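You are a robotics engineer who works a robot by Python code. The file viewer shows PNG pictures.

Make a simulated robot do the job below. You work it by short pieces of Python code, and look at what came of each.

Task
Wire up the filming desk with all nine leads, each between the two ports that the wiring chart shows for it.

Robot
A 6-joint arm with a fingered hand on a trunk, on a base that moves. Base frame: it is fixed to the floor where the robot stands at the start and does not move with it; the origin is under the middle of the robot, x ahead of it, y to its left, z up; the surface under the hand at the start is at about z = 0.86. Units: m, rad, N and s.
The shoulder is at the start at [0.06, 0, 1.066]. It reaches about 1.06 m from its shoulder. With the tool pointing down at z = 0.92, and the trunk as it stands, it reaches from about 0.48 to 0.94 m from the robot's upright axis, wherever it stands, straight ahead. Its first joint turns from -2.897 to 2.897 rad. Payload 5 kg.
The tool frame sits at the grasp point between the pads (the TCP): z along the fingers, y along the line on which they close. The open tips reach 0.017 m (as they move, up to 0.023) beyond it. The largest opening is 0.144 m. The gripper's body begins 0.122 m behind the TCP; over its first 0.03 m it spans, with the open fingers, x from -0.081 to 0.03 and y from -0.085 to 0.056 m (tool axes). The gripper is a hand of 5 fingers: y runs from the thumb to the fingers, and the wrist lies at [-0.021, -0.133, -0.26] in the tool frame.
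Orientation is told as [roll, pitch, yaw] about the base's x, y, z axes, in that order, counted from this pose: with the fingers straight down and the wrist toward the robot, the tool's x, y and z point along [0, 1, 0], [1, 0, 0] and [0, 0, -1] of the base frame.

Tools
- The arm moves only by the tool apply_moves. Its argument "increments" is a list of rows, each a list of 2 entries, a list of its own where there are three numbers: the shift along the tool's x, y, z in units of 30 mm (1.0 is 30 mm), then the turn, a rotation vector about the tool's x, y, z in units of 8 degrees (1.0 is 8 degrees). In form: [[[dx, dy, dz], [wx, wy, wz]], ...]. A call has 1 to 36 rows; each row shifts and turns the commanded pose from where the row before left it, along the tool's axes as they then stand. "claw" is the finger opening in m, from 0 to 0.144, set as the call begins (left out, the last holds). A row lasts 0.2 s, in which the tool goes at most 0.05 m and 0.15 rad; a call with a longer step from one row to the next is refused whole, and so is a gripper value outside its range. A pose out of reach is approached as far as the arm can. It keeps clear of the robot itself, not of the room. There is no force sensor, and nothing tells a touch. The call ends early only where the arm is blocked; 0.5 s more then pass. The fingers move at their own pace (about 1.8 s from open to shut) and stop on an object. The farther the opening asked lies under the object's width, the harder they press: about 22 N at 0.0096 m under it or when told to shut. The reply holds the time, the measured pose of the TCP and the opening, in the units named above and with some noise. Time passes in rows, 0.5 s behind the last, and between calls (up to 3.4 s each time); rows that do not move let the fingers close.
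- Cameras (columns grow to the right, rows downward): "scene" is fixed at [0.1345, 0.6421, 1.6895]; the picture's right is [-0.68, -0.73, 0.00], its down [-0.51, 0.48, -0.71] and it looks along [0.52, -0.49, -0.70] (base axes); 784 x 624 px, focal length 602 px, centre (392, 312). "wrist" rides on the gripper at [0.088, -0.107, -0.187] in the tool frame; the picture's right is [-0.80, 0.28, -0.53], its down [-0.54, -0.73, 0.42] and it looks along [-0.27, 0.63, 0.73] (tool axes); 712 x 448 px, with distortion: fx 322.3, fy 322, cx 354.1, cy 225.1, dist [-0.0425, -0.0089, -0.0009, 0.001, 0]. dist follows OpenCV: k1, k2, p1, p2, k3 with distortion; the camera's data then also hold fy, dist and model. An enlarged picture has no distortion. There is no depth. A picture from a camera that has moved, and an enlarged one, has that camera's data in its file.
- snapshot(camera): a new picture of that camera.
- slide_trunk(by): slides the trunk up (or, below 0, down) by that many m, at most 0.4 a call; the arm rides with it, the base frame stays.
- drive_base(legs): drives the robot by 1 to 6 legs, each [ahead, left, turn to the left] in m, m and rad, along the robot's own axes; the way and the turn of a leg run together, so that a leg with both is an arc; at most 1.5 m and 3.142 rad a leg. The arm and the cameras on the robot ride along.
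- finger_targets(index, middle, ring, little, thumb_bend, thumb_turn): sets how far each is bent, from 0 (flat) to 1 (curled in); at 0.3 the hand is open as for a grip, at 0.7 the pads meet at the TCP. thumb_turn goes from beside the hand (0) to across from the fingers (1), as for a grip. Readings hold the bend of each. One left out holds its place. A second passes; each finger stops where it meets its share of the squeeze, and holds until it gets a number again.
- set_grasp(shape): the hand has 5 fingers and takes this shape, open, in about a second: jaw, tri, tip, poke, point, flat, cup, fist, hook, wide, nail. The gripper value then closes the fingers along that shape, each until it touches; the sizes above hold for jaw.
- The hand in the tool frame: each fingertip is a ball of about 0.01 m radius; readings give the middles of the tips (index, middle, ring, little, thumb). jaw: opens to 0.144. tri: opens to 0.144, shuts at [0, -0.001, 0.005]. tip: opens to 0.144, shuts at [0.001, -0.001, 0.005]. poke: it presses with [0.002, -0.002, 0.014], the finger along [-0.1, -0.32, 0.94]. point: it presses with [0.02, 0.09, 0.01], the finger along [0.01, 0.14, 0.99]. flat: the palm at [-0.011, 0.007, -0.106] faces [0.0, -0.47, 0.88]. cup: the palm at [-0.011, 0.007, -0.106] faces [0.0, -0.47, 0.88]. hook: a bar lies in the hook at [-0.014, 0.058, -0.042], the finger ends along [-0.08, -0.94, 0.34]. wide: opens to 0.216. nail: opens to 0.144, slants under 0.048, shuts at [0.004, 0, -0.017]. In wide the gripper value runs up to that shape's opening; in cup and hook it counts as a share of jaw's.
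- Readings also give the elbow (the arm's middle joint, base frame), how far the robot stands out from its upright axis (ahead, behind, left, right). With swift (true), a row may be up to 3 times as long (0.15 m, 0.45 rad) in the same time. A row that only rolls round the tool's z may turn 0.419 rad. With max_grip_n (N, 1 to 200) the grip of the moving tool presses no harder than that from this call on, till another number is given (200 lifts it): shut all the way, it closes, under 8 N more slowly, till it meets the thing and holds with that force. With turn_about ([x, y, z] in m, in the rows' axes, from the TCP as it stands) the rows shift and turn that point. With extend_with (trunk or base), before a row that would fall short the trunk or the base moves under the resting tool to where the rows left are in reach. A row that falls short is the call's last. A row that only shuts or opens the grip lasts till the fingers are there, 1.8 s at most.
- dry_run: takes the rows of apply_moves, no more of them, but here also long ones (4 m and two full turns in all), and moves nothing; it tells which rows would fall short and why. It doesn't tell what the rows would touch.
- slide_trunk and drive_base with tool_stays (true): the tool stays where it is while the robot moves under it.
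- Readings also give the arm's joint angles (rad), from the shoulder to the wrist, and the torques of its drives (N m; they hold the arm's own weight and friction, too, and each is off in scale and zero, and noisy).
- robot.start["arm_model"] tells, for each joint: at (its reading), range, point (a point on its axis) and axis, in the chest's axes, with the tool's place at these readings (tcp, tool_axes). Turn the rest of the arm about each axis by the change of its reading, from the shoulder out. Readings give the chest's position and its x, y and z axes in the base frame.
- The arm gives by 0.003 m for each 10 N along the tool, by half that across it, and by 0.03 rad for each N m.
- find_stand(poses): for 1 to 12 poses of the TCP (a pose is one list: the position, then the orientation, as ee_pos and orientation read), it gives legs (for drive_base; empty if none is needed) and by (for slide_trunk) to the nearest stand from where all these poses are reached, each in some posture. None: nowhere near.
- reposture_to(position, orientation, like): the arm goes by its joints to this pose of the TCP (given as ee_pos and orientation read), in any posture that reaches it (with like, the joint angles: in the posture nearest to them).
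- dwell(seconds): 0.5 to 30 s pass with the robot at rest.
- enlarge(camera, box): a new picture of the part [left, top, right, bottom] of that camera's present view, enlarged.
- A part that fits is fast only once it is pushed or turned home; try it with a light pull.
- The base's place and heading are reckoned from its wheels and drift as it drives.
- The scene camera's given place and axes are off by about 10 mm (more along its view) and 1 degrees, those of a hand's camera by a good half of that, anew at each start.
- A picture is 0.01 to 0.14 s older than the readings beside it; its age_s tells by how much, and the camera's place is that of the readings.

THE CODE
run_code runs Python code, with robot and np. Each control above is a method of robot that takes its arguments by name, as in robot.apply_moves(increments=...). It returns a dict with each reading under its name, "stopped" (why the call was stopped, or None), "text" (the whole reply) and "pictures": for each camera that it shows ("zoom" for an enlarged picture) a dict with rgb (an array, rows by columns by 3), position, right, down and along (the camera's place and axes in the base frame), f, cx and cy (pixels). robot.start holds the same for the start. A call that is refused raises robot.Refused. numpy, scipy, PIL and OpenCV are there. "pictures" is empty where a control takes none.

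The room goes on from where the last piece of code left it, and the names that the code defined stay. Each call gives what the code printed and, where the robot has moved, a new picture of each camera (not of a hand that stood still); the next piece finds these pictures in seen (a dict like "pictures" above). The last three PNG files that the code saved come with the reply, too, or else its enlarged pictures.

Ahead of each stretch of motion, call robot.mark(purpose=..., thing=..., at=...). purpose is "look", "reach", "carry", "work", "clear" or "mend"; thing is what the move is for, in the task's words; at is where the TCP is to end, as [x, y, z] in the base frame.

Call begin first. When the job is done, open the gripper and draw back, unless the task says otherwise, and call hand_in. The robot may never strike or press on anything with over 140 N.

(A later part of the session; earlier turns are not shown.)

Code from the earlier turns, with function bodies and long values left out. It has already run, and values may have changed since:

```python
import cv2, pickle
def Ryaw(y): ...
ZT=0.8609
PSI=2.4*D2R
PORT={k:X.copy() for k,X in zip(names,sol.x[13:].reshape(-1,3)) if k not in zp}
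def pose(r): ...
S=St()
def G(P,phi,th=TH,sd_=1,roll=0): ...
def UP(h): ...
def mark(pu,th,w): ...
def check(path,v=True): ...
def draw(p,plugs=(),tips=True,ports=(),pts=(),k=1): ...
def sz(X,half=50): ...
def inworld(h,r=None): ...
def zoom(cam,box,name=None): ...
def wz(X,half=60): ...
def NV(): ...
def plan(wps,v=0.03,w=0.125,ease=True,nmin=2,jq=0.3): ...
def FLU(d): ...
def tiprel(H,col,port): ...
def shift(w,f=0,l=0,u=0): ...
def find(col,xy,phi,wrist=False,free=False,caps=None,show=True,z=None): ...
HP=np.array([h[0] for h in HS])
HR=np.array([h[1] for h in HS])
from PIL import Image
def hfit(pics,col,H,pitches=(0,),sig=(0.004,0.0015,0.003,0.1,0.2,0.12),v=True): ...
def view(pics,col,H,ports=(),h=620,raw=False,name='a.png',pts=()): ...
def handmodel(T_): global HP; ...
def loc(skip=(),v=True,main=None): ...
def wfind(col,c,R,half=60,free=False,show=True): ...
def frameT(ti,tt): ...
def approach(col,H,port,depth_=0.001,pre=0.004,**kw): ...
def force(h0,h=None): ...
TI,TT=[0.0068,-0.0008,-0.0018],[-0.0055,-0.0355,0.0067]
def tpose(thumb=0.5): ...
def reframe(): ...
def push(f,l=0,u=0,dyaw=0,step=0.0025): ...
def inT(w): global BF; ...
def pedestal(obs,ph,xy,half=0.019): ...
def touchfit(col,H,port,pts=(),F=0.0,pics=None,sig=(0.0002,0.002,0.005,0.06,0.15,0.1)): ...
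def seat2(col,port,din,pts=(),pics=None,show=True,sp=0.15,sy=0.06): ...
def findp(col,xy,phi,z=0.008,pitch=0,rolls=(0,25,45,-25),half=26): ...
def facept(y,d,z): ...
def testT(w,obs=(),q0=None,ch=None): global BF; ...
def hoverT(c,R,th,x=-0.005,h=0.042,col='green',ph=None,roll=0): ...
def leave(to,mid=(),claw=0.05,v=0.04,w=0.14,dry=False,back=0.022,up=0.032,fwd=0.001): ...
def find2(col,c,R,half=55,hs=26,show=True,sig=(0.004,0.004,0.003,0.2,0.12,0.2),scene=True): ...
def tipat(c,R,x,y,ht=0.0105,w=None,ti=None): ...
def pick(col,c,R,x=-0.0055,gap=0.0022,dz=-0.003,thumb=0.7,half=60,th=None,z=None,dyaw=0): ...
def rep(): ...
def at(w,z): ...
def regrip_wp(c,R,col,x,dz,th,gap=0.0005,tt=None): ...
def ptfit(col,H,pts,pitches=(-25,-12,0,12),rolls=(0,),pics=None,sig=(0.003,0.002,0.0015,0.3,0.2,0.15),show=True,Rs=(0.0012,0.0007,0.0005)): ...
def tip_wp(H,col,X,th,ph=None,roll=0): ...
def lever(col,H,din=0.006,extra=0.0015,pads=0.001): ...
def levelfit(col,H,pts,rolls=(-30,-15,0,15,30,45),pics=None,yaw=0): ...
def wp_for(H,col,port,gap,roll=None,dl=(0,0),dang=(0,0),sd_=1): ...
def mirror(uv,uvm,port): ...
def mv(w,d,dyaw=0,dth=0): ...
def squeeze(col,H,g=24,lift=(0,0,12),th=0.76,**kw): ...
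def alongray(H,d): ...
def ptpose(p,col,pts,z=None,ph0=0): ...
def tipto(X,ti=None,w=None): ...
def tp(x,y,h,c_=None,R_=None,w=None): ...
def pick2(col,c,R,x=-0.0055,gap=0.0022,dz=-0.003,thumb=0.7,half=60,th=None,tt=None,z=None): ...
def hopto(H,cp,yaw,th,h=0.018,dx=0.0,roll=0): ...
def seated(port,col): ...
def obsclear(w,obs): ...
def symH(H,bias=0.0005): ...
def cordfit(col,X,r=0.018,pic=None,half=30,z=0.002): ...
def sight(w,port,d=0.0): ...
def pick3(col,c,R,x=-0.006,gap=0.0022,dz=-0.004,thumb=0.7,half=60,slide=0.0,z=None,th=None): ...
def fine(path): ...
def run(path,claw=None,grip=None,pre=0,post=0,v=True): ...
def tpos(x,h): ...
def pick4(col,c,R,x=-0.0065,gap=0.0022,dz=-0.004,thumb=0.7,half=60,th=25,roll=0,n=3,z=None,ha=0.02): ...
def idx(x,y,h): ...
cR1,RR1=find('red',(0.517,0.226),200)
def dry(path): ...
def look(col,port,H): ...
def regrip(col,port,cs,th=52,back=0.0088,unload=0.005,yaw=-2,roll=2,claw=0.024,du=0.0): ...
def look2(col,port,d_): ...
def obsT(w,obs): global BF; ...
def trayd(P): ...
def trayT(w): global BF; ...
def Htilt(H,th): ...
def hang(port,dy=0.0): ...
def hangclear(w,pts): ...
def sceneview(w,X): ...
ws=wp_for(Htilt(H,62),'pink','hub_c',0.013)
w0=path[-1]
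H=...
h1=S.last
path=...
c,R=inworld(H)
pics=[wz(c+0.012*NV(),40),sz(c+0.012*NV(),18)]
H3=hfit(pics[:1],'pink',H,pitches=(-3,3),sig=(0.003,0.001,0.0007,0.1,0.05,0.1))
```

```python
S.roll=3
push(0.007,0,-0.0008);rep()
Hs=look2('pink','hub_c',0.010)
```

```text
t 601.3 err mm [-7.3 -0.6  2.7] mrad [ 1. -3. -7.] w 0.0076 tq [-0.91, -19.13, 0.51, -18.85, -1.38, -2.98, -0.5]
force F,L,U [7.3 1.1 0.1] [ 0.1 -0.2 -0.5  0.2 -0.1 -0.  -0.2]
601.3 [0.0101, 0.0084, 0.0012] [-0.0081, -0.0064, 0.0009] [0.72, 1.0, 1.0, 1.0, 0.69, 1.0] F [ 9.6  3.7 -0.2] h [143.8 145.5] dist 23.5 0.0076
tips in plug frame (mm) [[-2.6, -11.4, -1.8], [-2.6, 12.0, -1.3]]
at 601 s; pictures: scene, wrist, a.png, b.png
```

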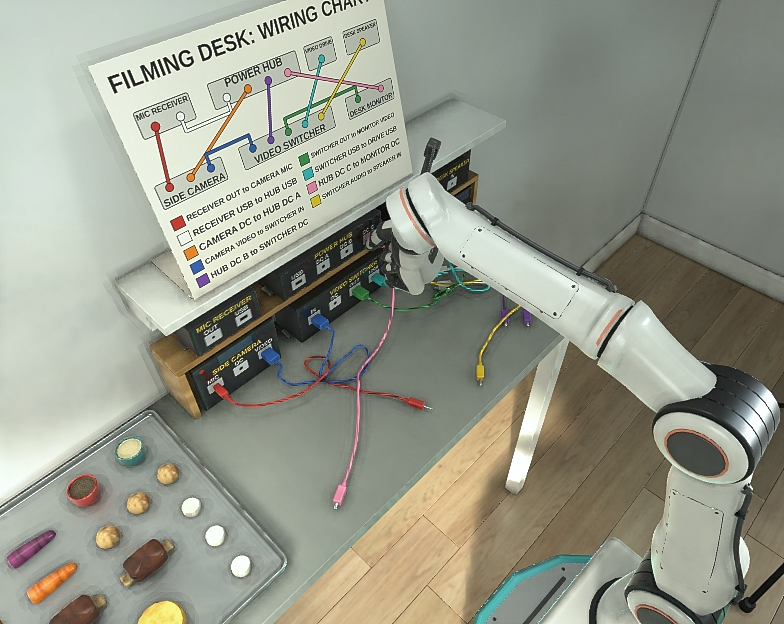

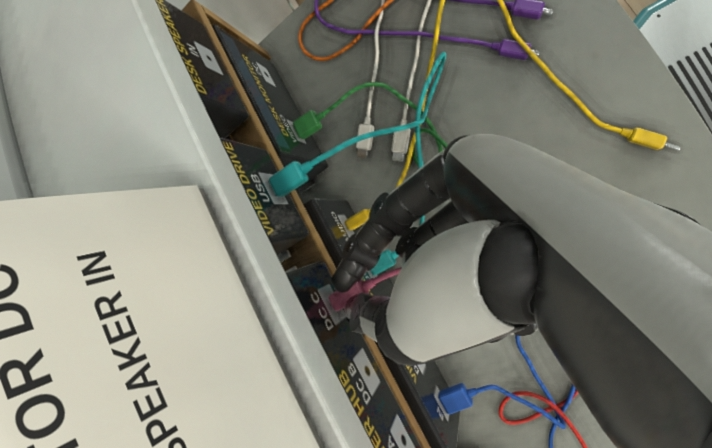

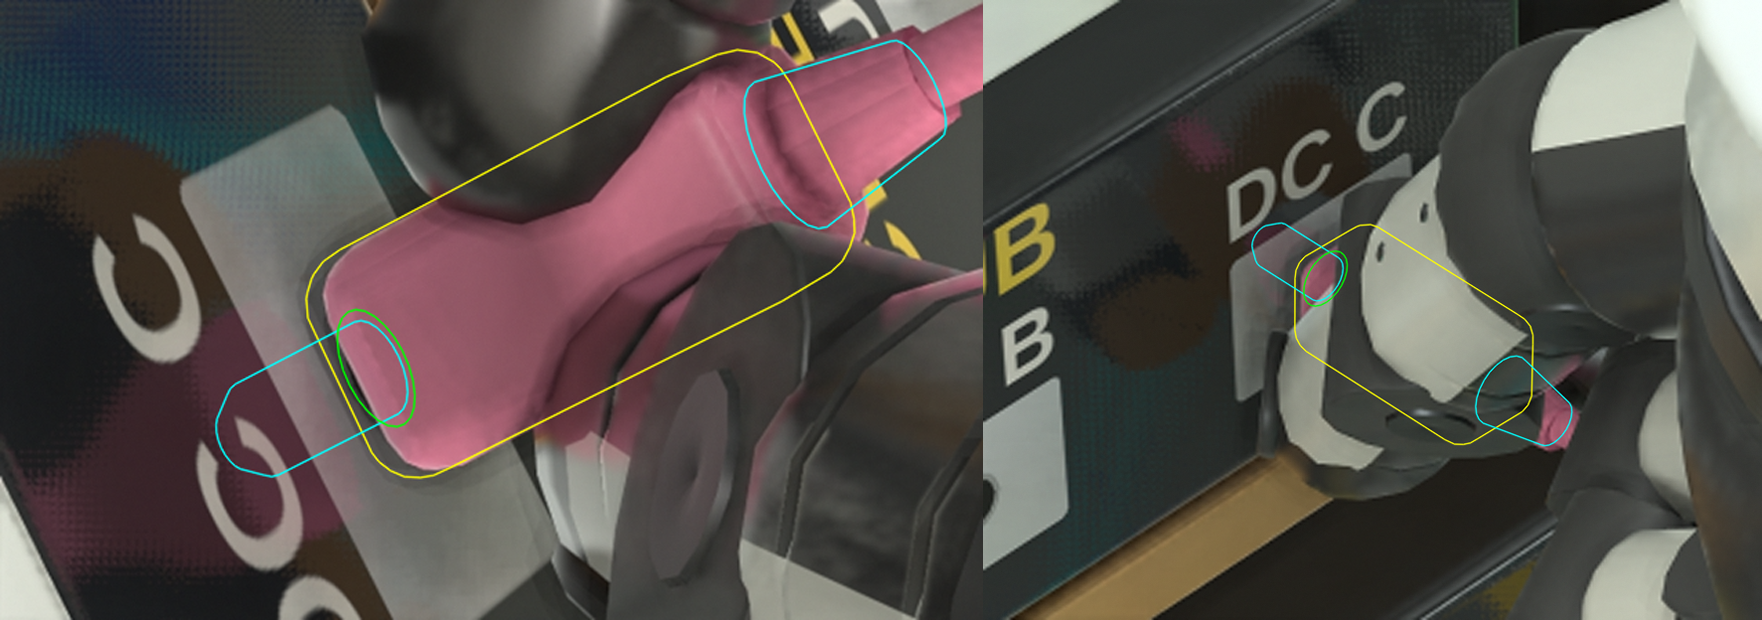

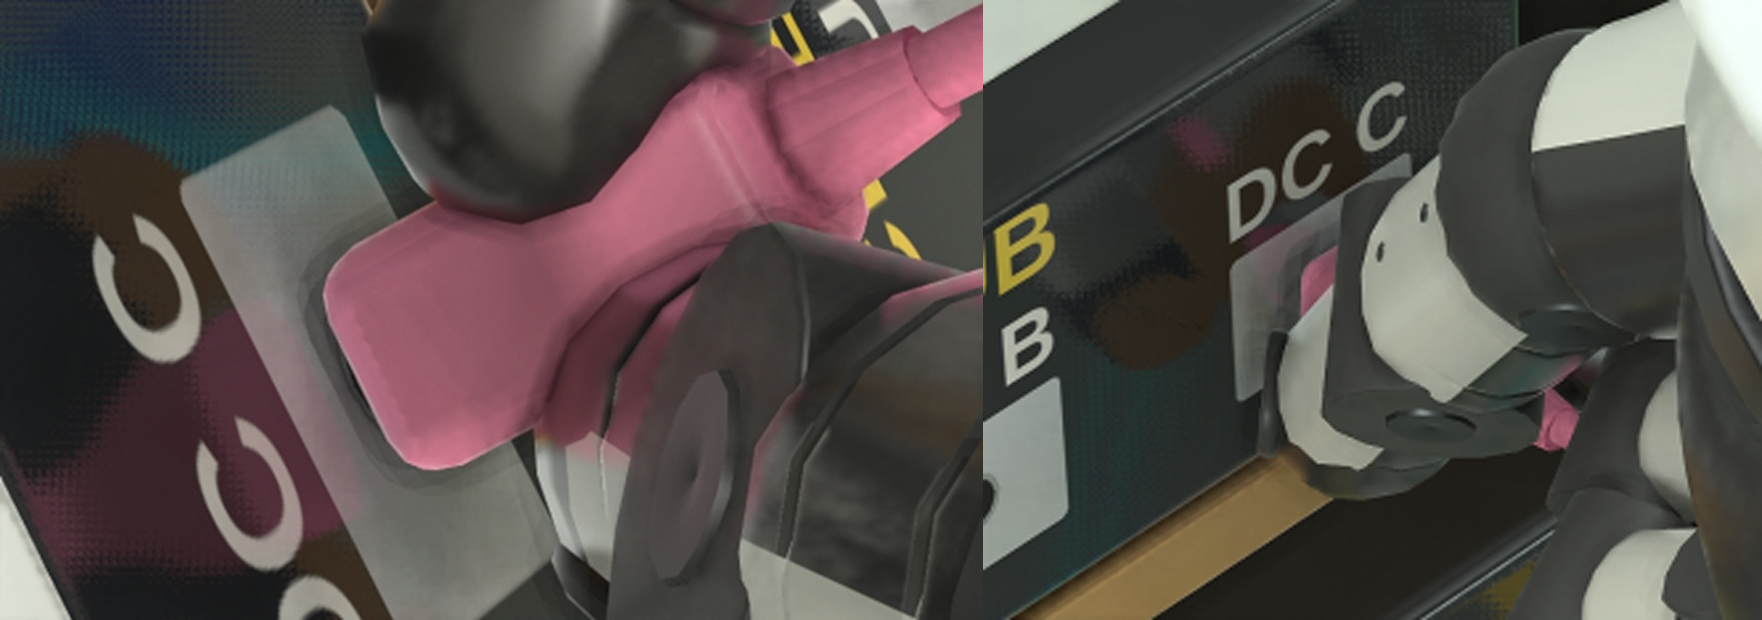

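```python
push(0.0035,0,-0.0003);rep()
Hs=look2('pink','hub_c',0.010)
```

```text
t 602.1 err mm [-7.5 -1.3  4.5] mrad [ 1. -3. -7.] w 0.0077 tq [-1.23, -17.0, 0.66, -20.0, -1.64, -3.59, -0.42]
force F,L,U [11.4  0.2 -0.2] [-0.5  0.9 -0.3 -0.6 -0.1  0.1 -0.1]
602.1 [0.0101, 0.0084, 0.0012] [-0.0086, -0.0056, 0.001] [0.72, 1.0, 1.0, 1.0, 0.69, 1.0] F [13.7  2.8 -0.5] h [145.3 146.1] dist 23.4 0.0077
tips in plug frame (mm) [[-0.7, -11.2, -1.1], [-1.0, 12.1, -1.5]]
at 602 s; pictures: scene, wrist, a.png, b.png
```

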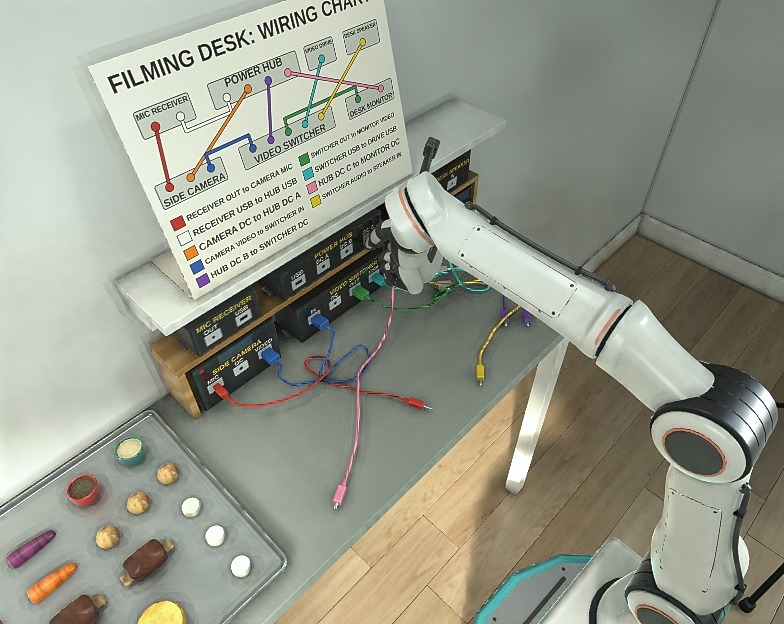

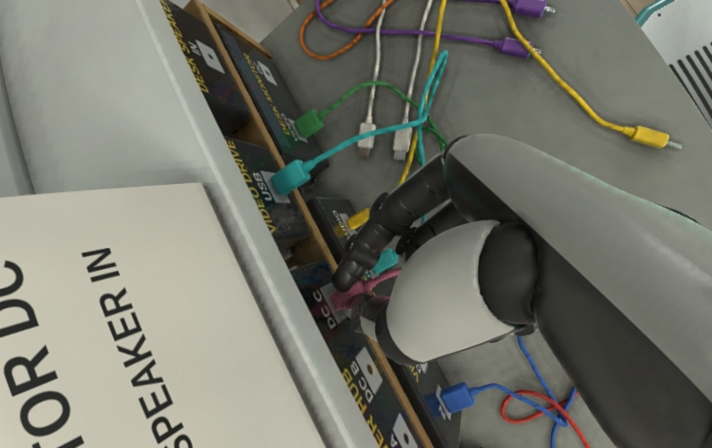

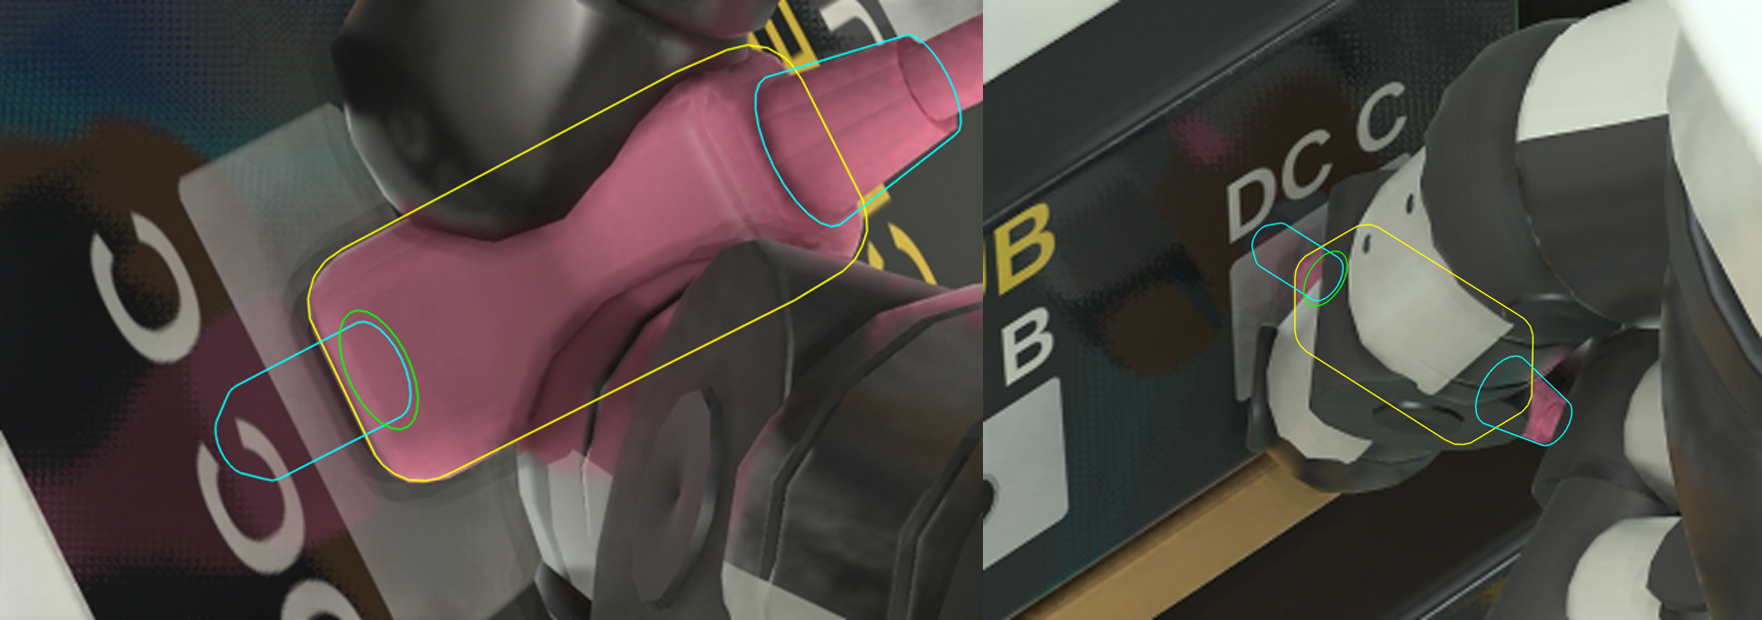

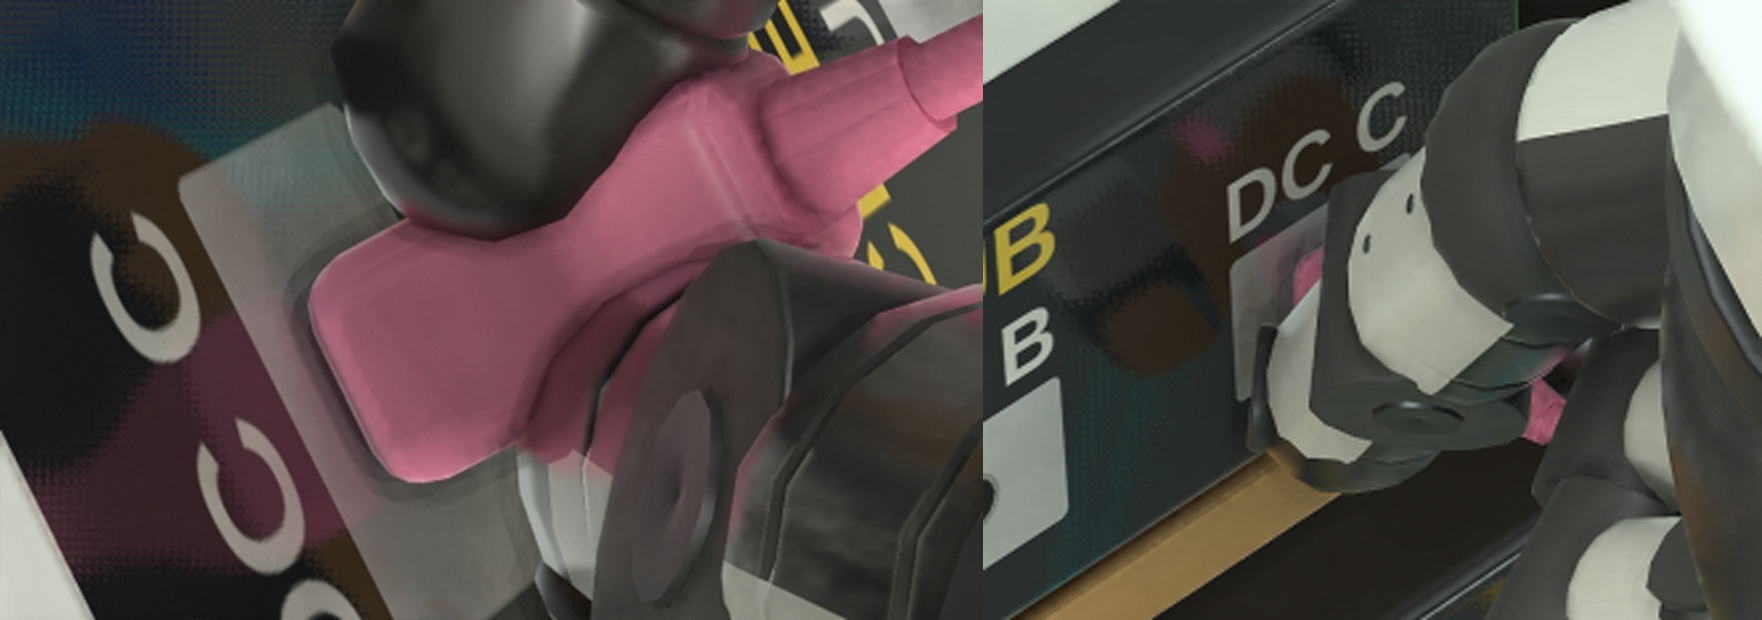

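```python
push(-0.0098,0,0.0003,step=0.005);rep()
Hs=look2('pink','hub_c',0.010)
cKb,RKb=find('pink',(0.492,0.40),135,show=False);im0=S.ims[0]
cR1,RR1=find('red',cR1[:2],203.8,show=False);Image.fromarray(np.hstack([im0,S.ims[0]])).save('b.png')
```

```text
t 602.9 err mm [-1.1 -0.9  2. ] mrad [-2. -8. -5.] w 0.0077 tq [-0.35, -20.71, 0.91, -16.44, -1.19, -0.3, -0.34]
force F,L,U [-5.9  1.3 -1.3] [-0.2  0.1 -0.1  0.  -0.   0.  -0. ]
602.9 [0.0102, 0.0069, 0.0007] [-0.0083, -0.0058, 0.0015] [0.72, 1.0, 1.0, 1.0, 0.69, 1.0] F [-3.6  3.9 -1.6] h [144.5 143.9] dist 22.5 0.0077
tips in plug frame (mm) [[-2.4, -10.2, -1.4], [-2.4, 12.2, -3.1]]
pink [0.4757 0.4198 0.8678] [120.5   0.   -0.1] d 0.267
red [0.5126 0.2242 0.8675] [-156.6   -0.     0.1] d 0.238
at 603 s; pictures: scene, wrist, a.png, b.png
```

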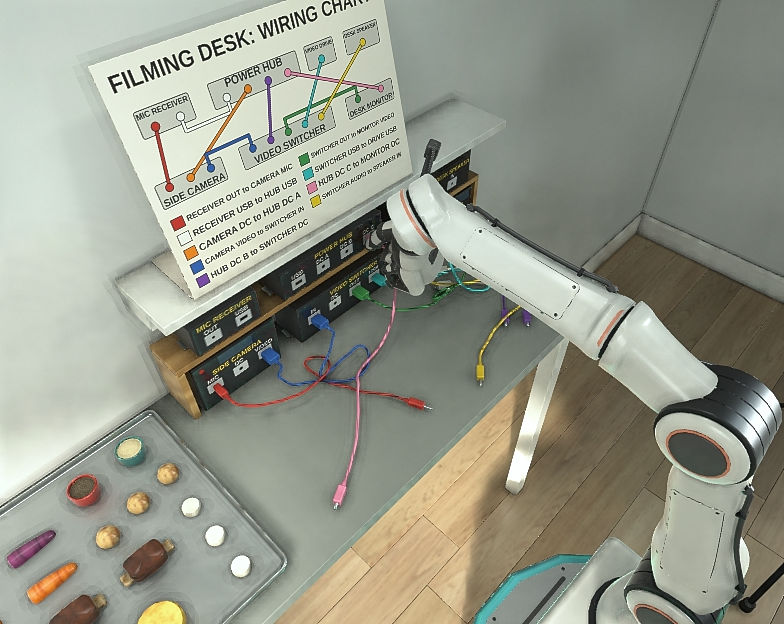

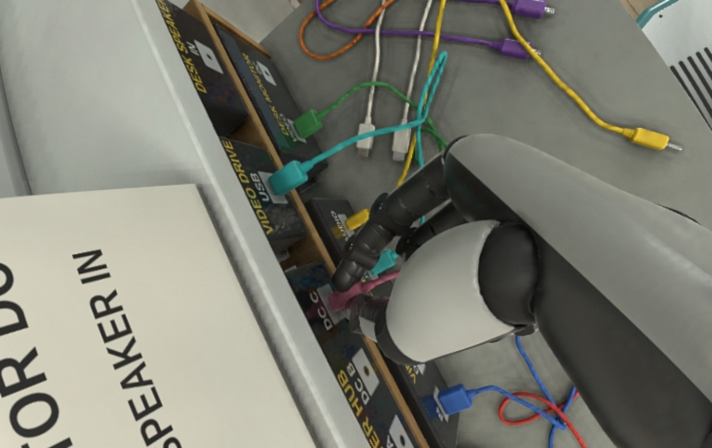

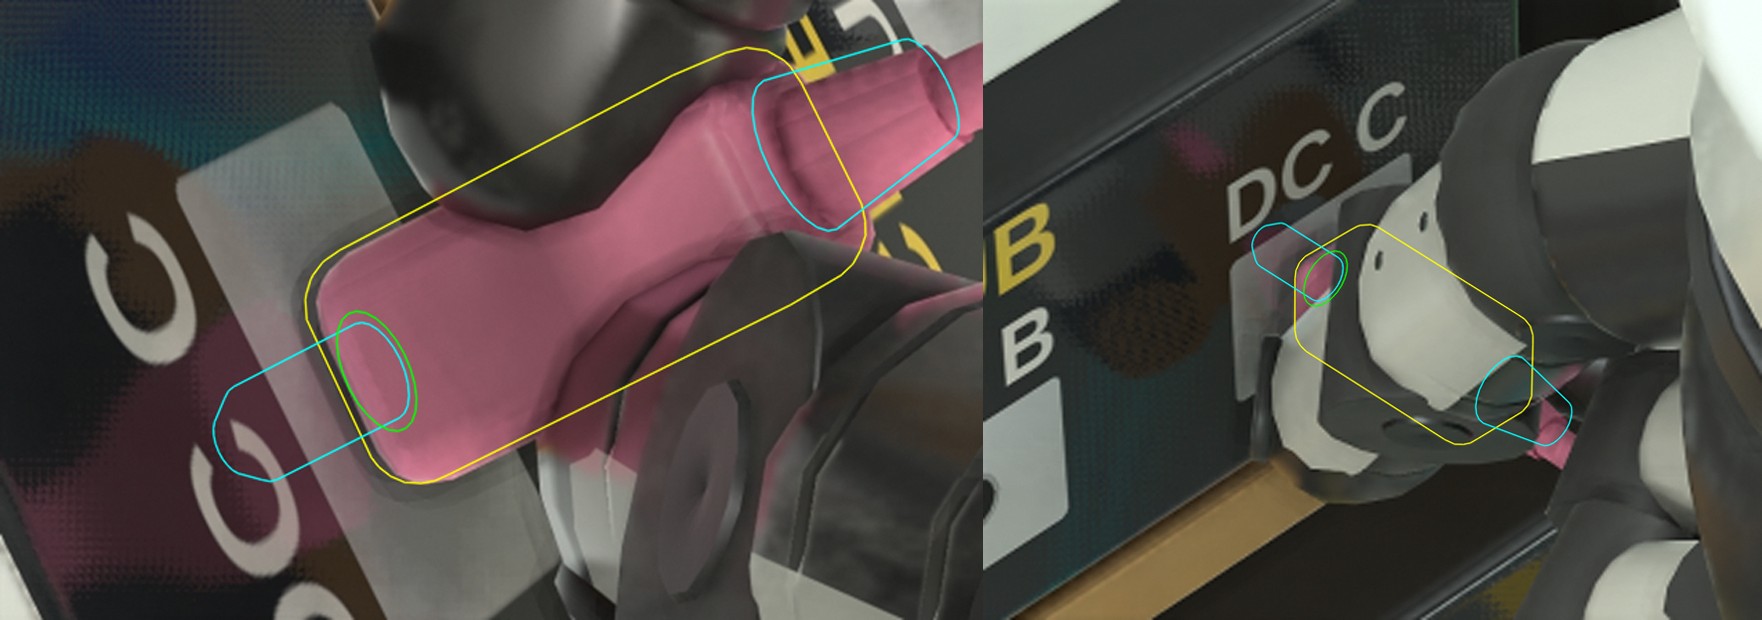

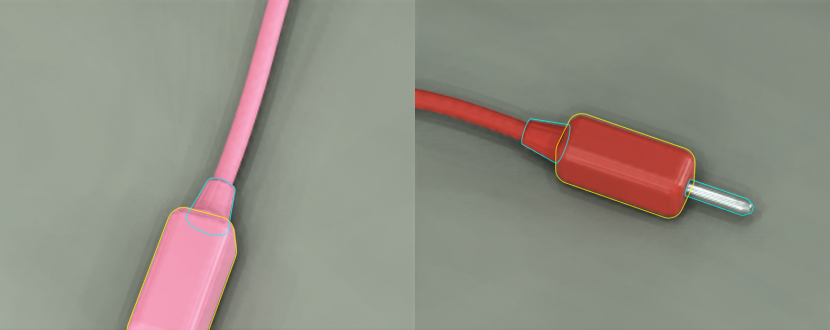

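```python
push(0.007,step=0.007)
reframe();S.h0=S.last
cKb,RKb=find('pink',cKb[:2],120.5,show=False)
toT=hoverT(cKb,RKb,24,col='pink',h=0.044,x=-0.008);to=inT(toT);print(to)
mid=[G([0.62,0.15,1.035],25,45,1,S.w[6]),G([0.53,0.31,0.99],85,28,1,to[6]*0.7),mv(to,[5,-20,22],-8)]
path=leave(to,mid,fwd=-0.003,claw=0.024,back=0.04,up=0.012,dry=True)
if check(path,False)[0][:3].min()>0.003 and dry(path):
    r=leave(to,mid,fwd=-0.003,claw=0.024,back=0.04,up=0.012)
    mark('reach',S.thing,S.w);frameT(TI,TT);handmodel(True);tpose(0.55)
    c,R=wfind('pink',cKb,RKb);print(S.w)
    X=PORT['hub_c']-0.014*NV();p=sz(X,20);Image.fromarray(np.hstack([draw(p,[('pink',X,Ryaw(PSI))],tips=False),p['rgb']])).save('b.png')
```

```text
t 603.5 err mm [-7.  -0.8  1.8] mrad [-1. -5. -8.] w 0.0077 tq [-0.04, -18.89, 0.65, -18.26, -1.54, -2.51, -0.47]
force F,L,U [ 5.5  0.  -0.7] [ 0.1 -0.1 -0.3  0.1 -0.1 -0.  -0.2]
pink [0.4759 0.4194 0.8678] [120.5   0.   -0.1] d 0.267
[  0.4989   0.4188   0.9007 157.2791  26.8823   1.      -4.5451]
rows 24 clear rack/shelf/chart/table [0.016 0.014 0.034 0.04 ] [(0, 1), (0, 6), (0, 6), (23, 2)] lim 0.59 q6 1.37 dq 0.20 err 0.0000 [-0.35 -0.    1.62 -0.13  1.4  -0.24]
at 603 s; pictures: scene, wrist, 1892_zoom.png
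```

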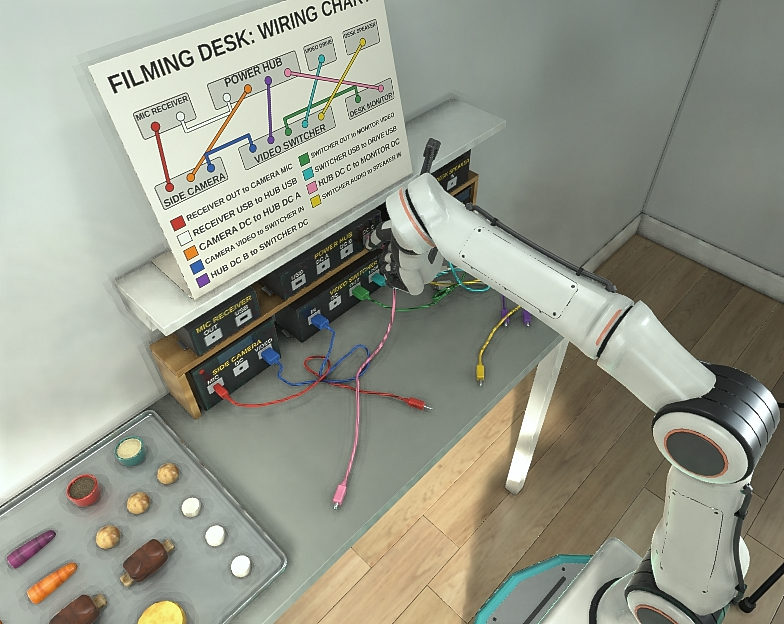

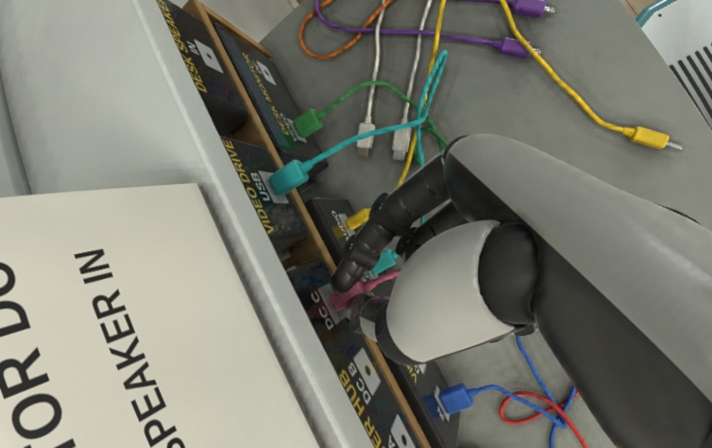

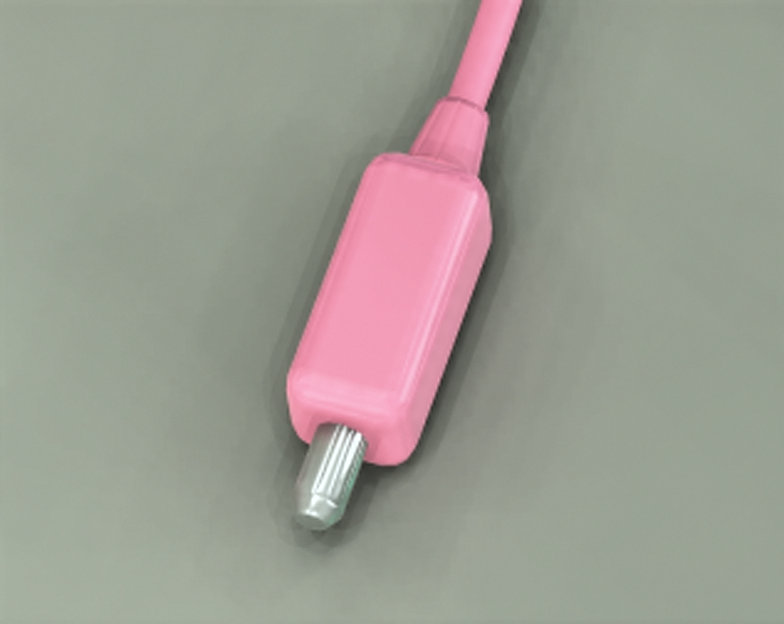

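```python
loc(main='hub_c',v=False);p,Rt=pose(S.last);X=PORT['hub_c']-0.014*NV()
for nm,t in(('idx now',S.last['fingertips'][0]),('th now',S.last['fingertips'][4]),('idx24',[0.0011,0.0227,0.0056]),('th24',[-0.0002,-0.0237,0.0038]),('idx12',[0.001,0.016,0.0057]),('th12',[0.0005,-0.017,0.004])):
    print(nm,(1000*FLU(p+Rt@np.array(t)-X)).round(1))
print(S.w)
```

```text
idx now [ -1.5 -10.2  -1.9]
th now [-1.7 11.9 -1.9]
idx24 [ -5.6 -11.8 -20.3]
th24 [ 9.6 16.1 13.6]
idx12 [ -3.1  -7.8 -15.5]
th12 [ 7.5 11.7  9. ]
[ 0.7462  0.1048  1.0037  3.3664 61.8105  1.     -0.1393]
at 603 s; pictures: 1899_zoom.png, 1900_zoom.png, 1901_zoom.png
```

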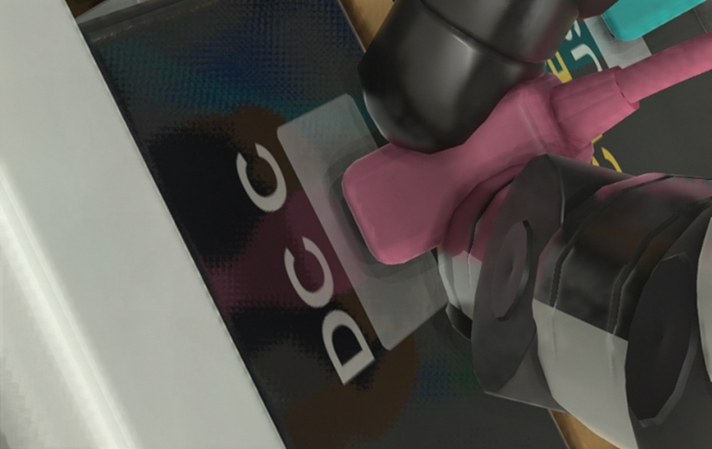

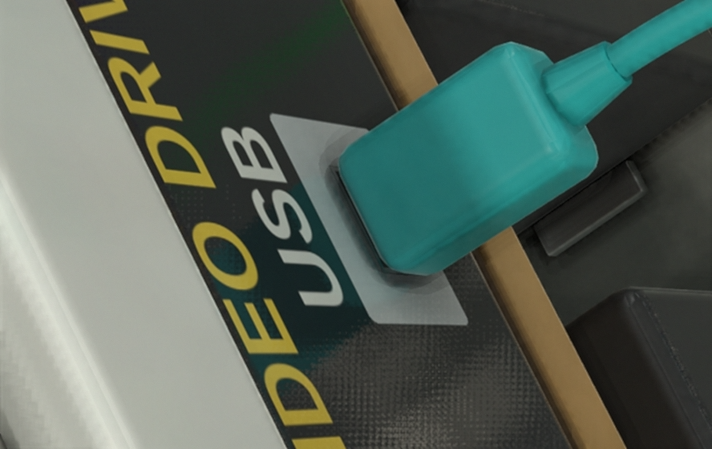

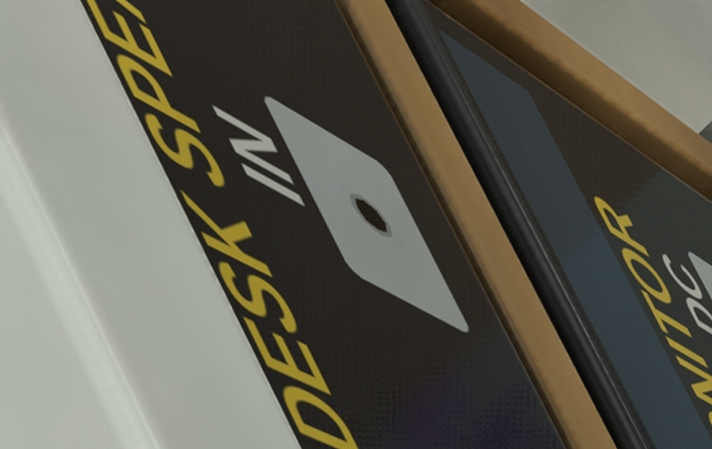

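```python
P=p+HP@Rt.T
for i in range(18): print(i,(1000*FLU(P[i]-X)).round(0),HR[i])
a=sz(X-0.05*NV()-UP(0.03),60);b=zoom('wrist',[300,230,460,330]);h=620
Image.fromarray(np.hstack([cv2.resize(i,(int(round(i.shape[1]*h/i.shape[0])),h),interpolation=cv2.INTER_CUBIC) for i in(a['rgb'],b['rgb'])])).save('a.png')
```

```text
0 [ -1. -10.  -2.] 0.01
1 [-2. 12. -2.] 0.0105
2 [-19. -19.  -6.] 0.008
3 [-57. -26.  -6.] 0.015
4 [-102.  -30.   22.] 0.017
5 [-19.  22.  24.] 0.018
6 [-45.  28.  68.] 0.02
7 [-82.  22.  85.] 0.028
8 [-125.   27.  109.] 0.033
9 [-61. -13. -22.] 0.014
10 [-47.  11.  10.] 0.014
11 [-76.   6. -27.] 0.0135
12 [-60.  29.   3.] 0.0135
13 [-88.  30. -22.] 0.0135
14 [-73.  47.   2.] 0.0135
15 [-116.   35.  -11.] 0.018
16 [-106.    0.   -5.] 0.017
17 [-141.   65.   60.] 0.025
at 603 s; pictures: a.png
```

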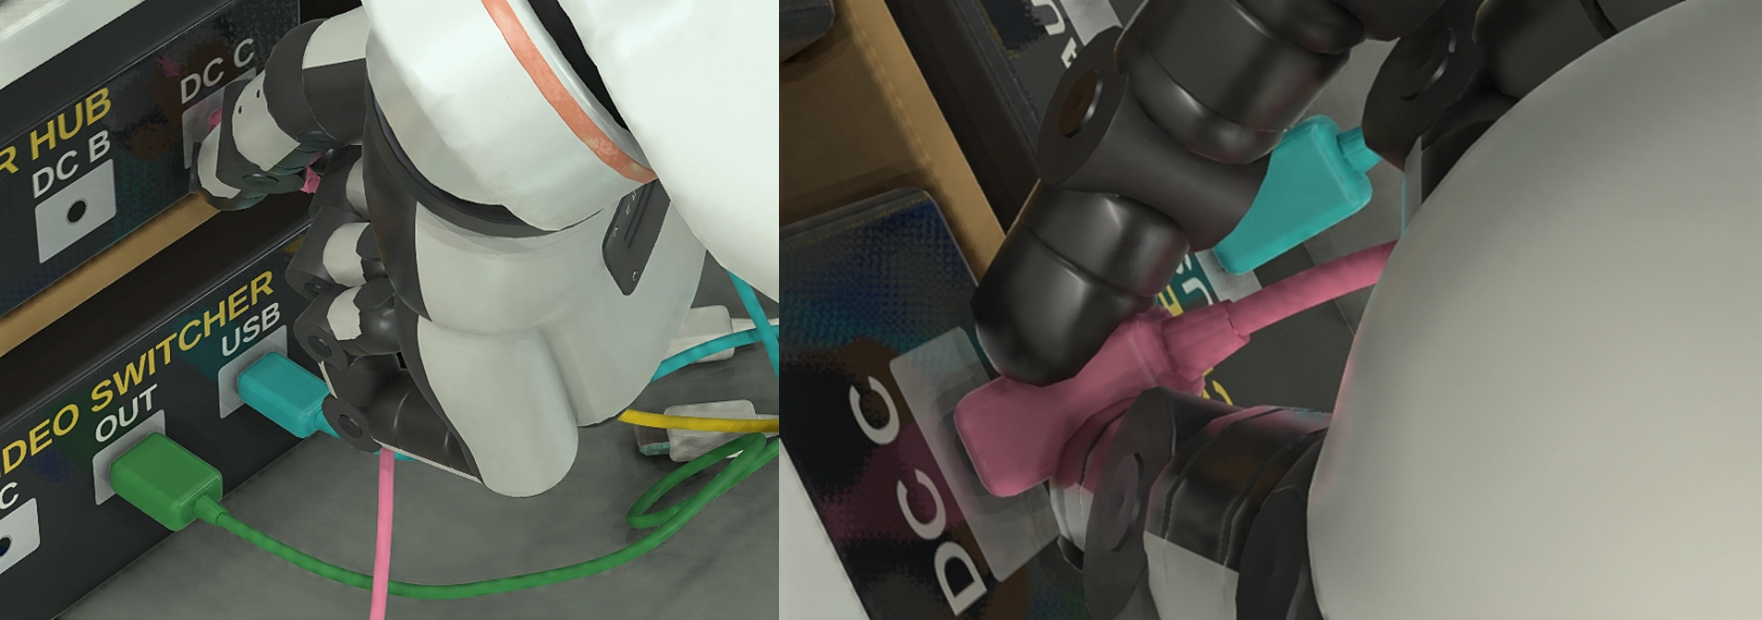

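```python
def leave2(to,mid,claw=0.02,pre=(0.0055,0.013,0.026),back=0.055,up=0.012,left=0.0,v=0.04,w=0.14):
    w0=S.w.copy();first=[shift(w0,-b,0.001,0.001) for b in pre];S.w=first[-1]
    try: path=first+plan([shift(w0,-back,left,up)]+list(mid)+[to],v=v,w=w)
    finally: S.w=w0
    return path
path=leave2(to,[G([0.61,0.15,1.04],30,45,1,S.w[6]),G([0.53,0.31,0.99],95,28,1,to[6]*0.7),mv(to,[5,-20,22],-8)])
b=check(path[1:]);print(np.array(path)[:7].round(3))
if b[0][:3].min()>0.003 and dry(path):
    mark('clear',S.thing,path[4]);r=run(path,claw=0.02,grip=10)
    mark('reach',S.thing,S.w);frameT(TI,TT);handmodel(True);tpose(0.55)
    c,R=wfind('pink',cKb,RKb);print(S.w)
    X=PORT['hub_c']-0.014*NV();p=sz(X,20);Image.fromarray(np.hstack([draw(p,[('pink',X,Ryaw(PSI))],tips=False),p['rgb']])).save('b.png')
```

```text
rows 25 clear rack/shelf/chart/table [0.011 0.013 0.035 0.04 ] [(0, 1), (0, 6), (0, 6), (24, 2)] lim 0.57 q6 1.36 dq 0.21 err 0.0000 [-0.35 -0.    1.62 -0.13  1.4  -0.24]
[[ 0.741  0.106  1.005  3.366 61.811  1.    -0.139]
 [ 0.733  0.105  1.005  3.366 61.811  1.    -0.139]
 [ 0.72   0.105  1.005  3.366 61.811  1.    -0.139]
 [ 0.702  0.103  1.012  3.366 61.811  1.    -0.139]
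 [ 0.666  0.107  1.025  6.143 59.759  1.    -0.139]
 [ 0.645  0.118  1.032 12.617 55.188  1.    -0.139]
 [ 0.63   0.13   1.037 19.245 50.826  1.    -0.139]]
dry: every row is in reach
t 609.2 err mm [0.1 1.7 0.7] mrad [ 5. -6. -3.] w 0.0217 tq [0.26, -18.18, 0.65, -18.54, 0.97, -0.71, -0.19]
t 610.4 [0.0053, 0.0001, -0.0008] [-0.0018, -0.0389, 0.0034]
fit d [ 0.2 -0.  -0.2] [-0.   0.   0.5] +- [0.2 0.1 1.4] [0.9 1.1 0.5] n [100, 52] rms 0.09
pink [0.477  0.4206 0.8683] h 7.0 [121.    0.2  -0.2]
tips in plug frame [[-8.6, -20.3, 36.3], [-4.3, 18.7, 43.1]]
[  0.4815   0.4134   0.9052 120.5     24.       1.      -0.    ]
at 610 s; pictures: scene, wrist, a.png, b.png
```

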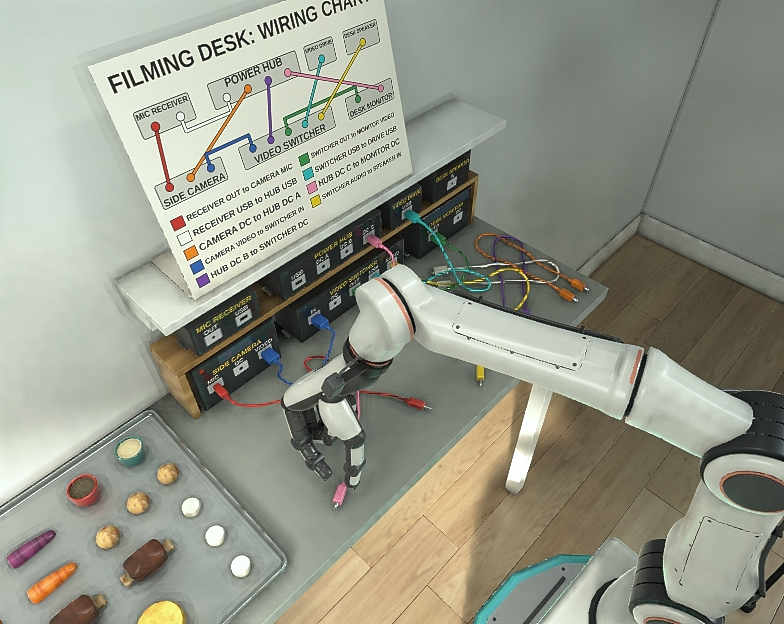

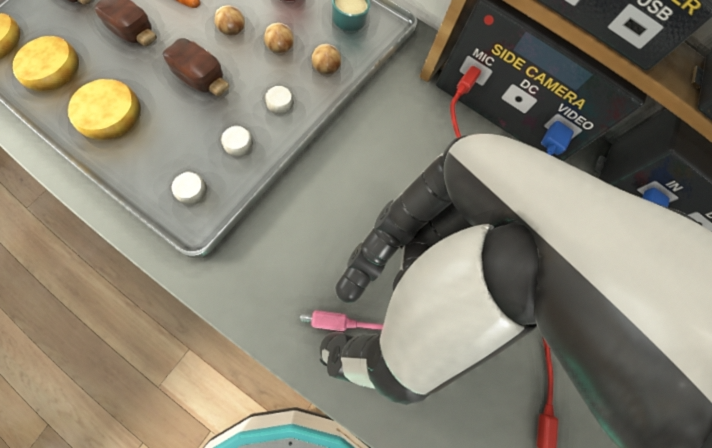

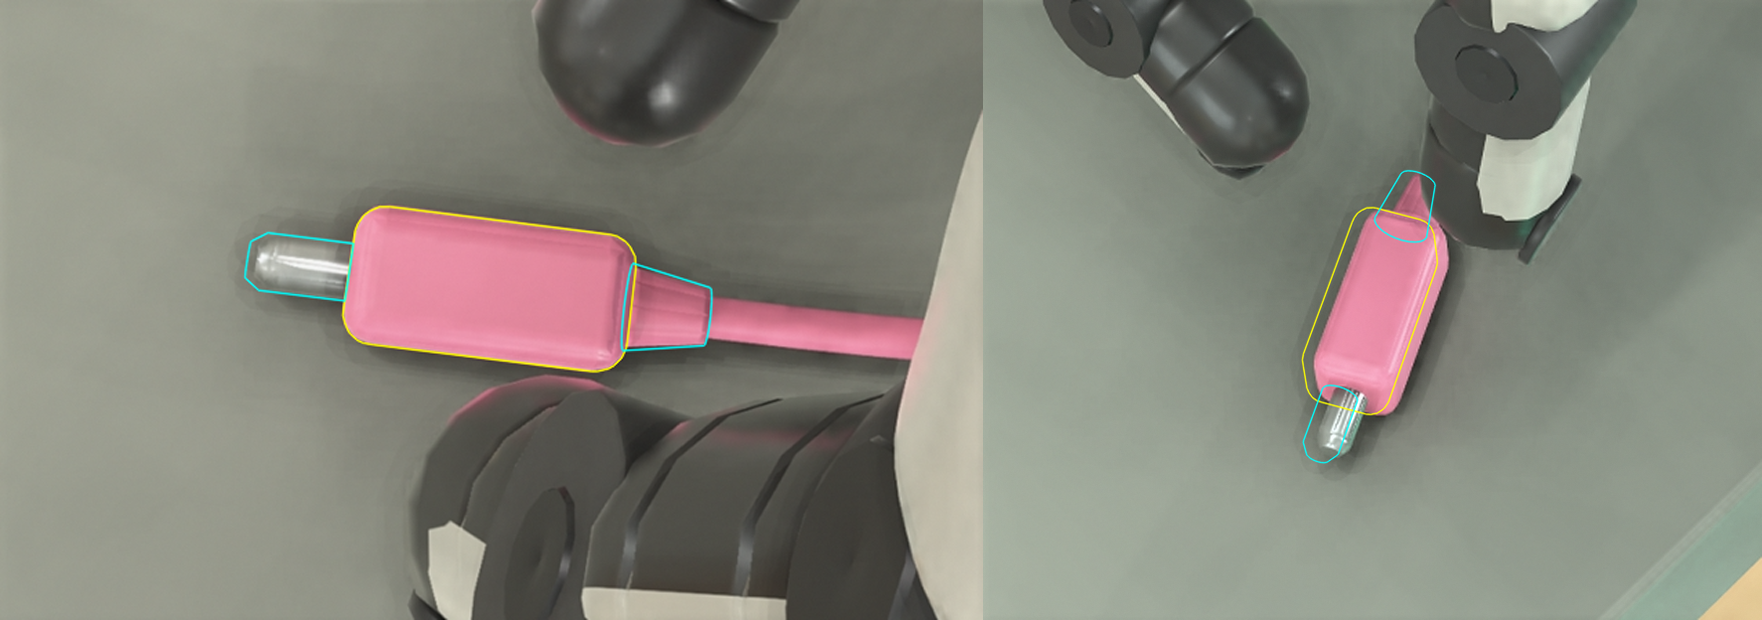

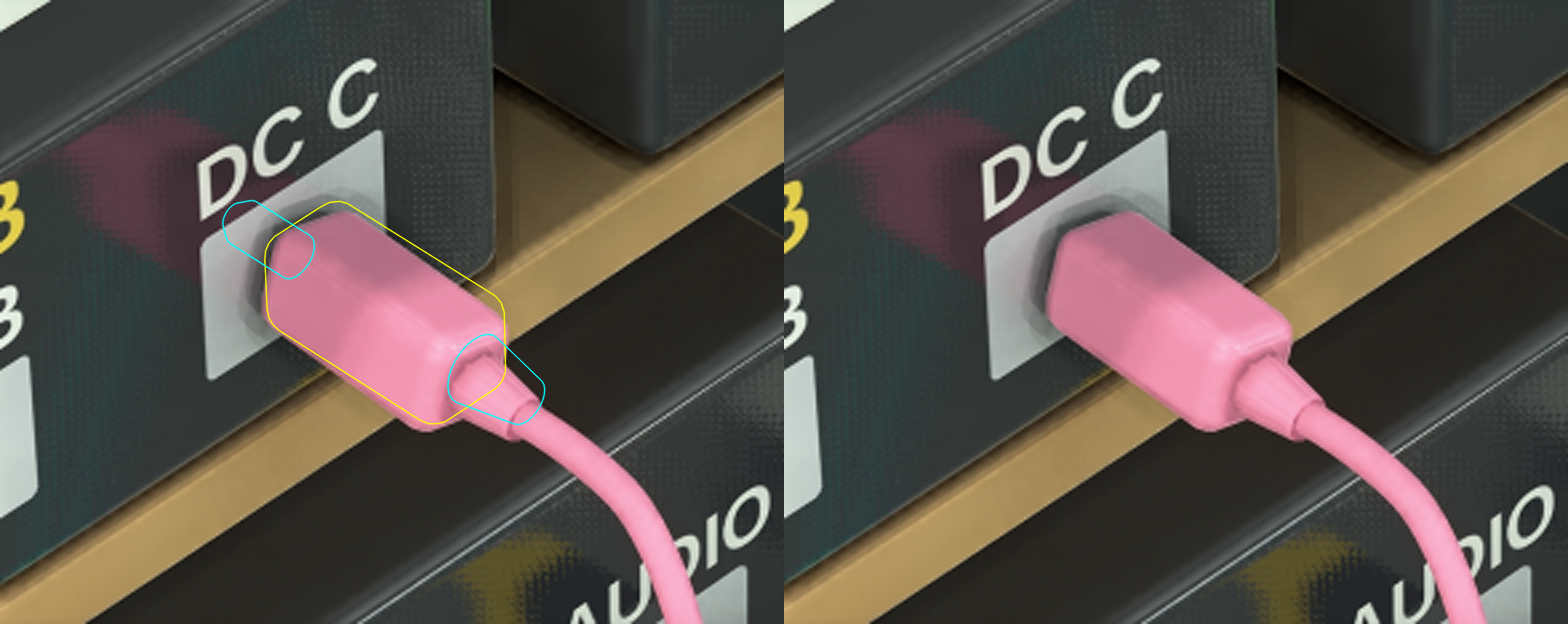

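```python
c[2]=ZT+0.0066
H=pick4('pink',c,R,x=-0.009,dz=-0.0035,th=24,roll=3.5)
```

```text
rows 7 clear rack/shelf/chart/table [0.146 0.15  0.158 0.001] [(2, 16), (2, 19), (2, 19), (6, 2)] lim 0.91 q6 1.38 dq 0.03 err 0.0000 [-0.35  0.05  1.65 -0.13  1.38 -0.24]
t 612.3 err mm [0.7 0.7 3.1] mrad [-0. -8. -8.] w 0.0212 tq [-0.07, -16.68, 0.95, -16.41, 0.32, -0.4, -0.34]
[-1.4 -1.1 -3.1] [10.4 13.6] [0.0069, -0.0041, -0.0033]
613.6 [0.0083, -0.0028, -0.002] [-0.0028, -0.0318, 0.0073] [0.74, 1.0, 1.0, 1.0, 0.69, 1.0] F [ 1.7  1.4 -6.9] h [9.7 9.5] dist 32.4 0.0166
fit d [-0.  -0.1 -0.1] [0.2 0.1 1.2] +- [0.2 0.2 1.1] [1.7 1.7 0.9] n [69, 59] rms 0.11
pink [0.4759 0.4201 0.8678] h 6.5 [122.3   0.1   0.1]
tips in plug frame (mm) [[-6.7, -14.6, 3.2], [-5.6, 17.8, 2.9]]
tilt 24.2
at 614 s; pictures: scene, wrist, a.png
```

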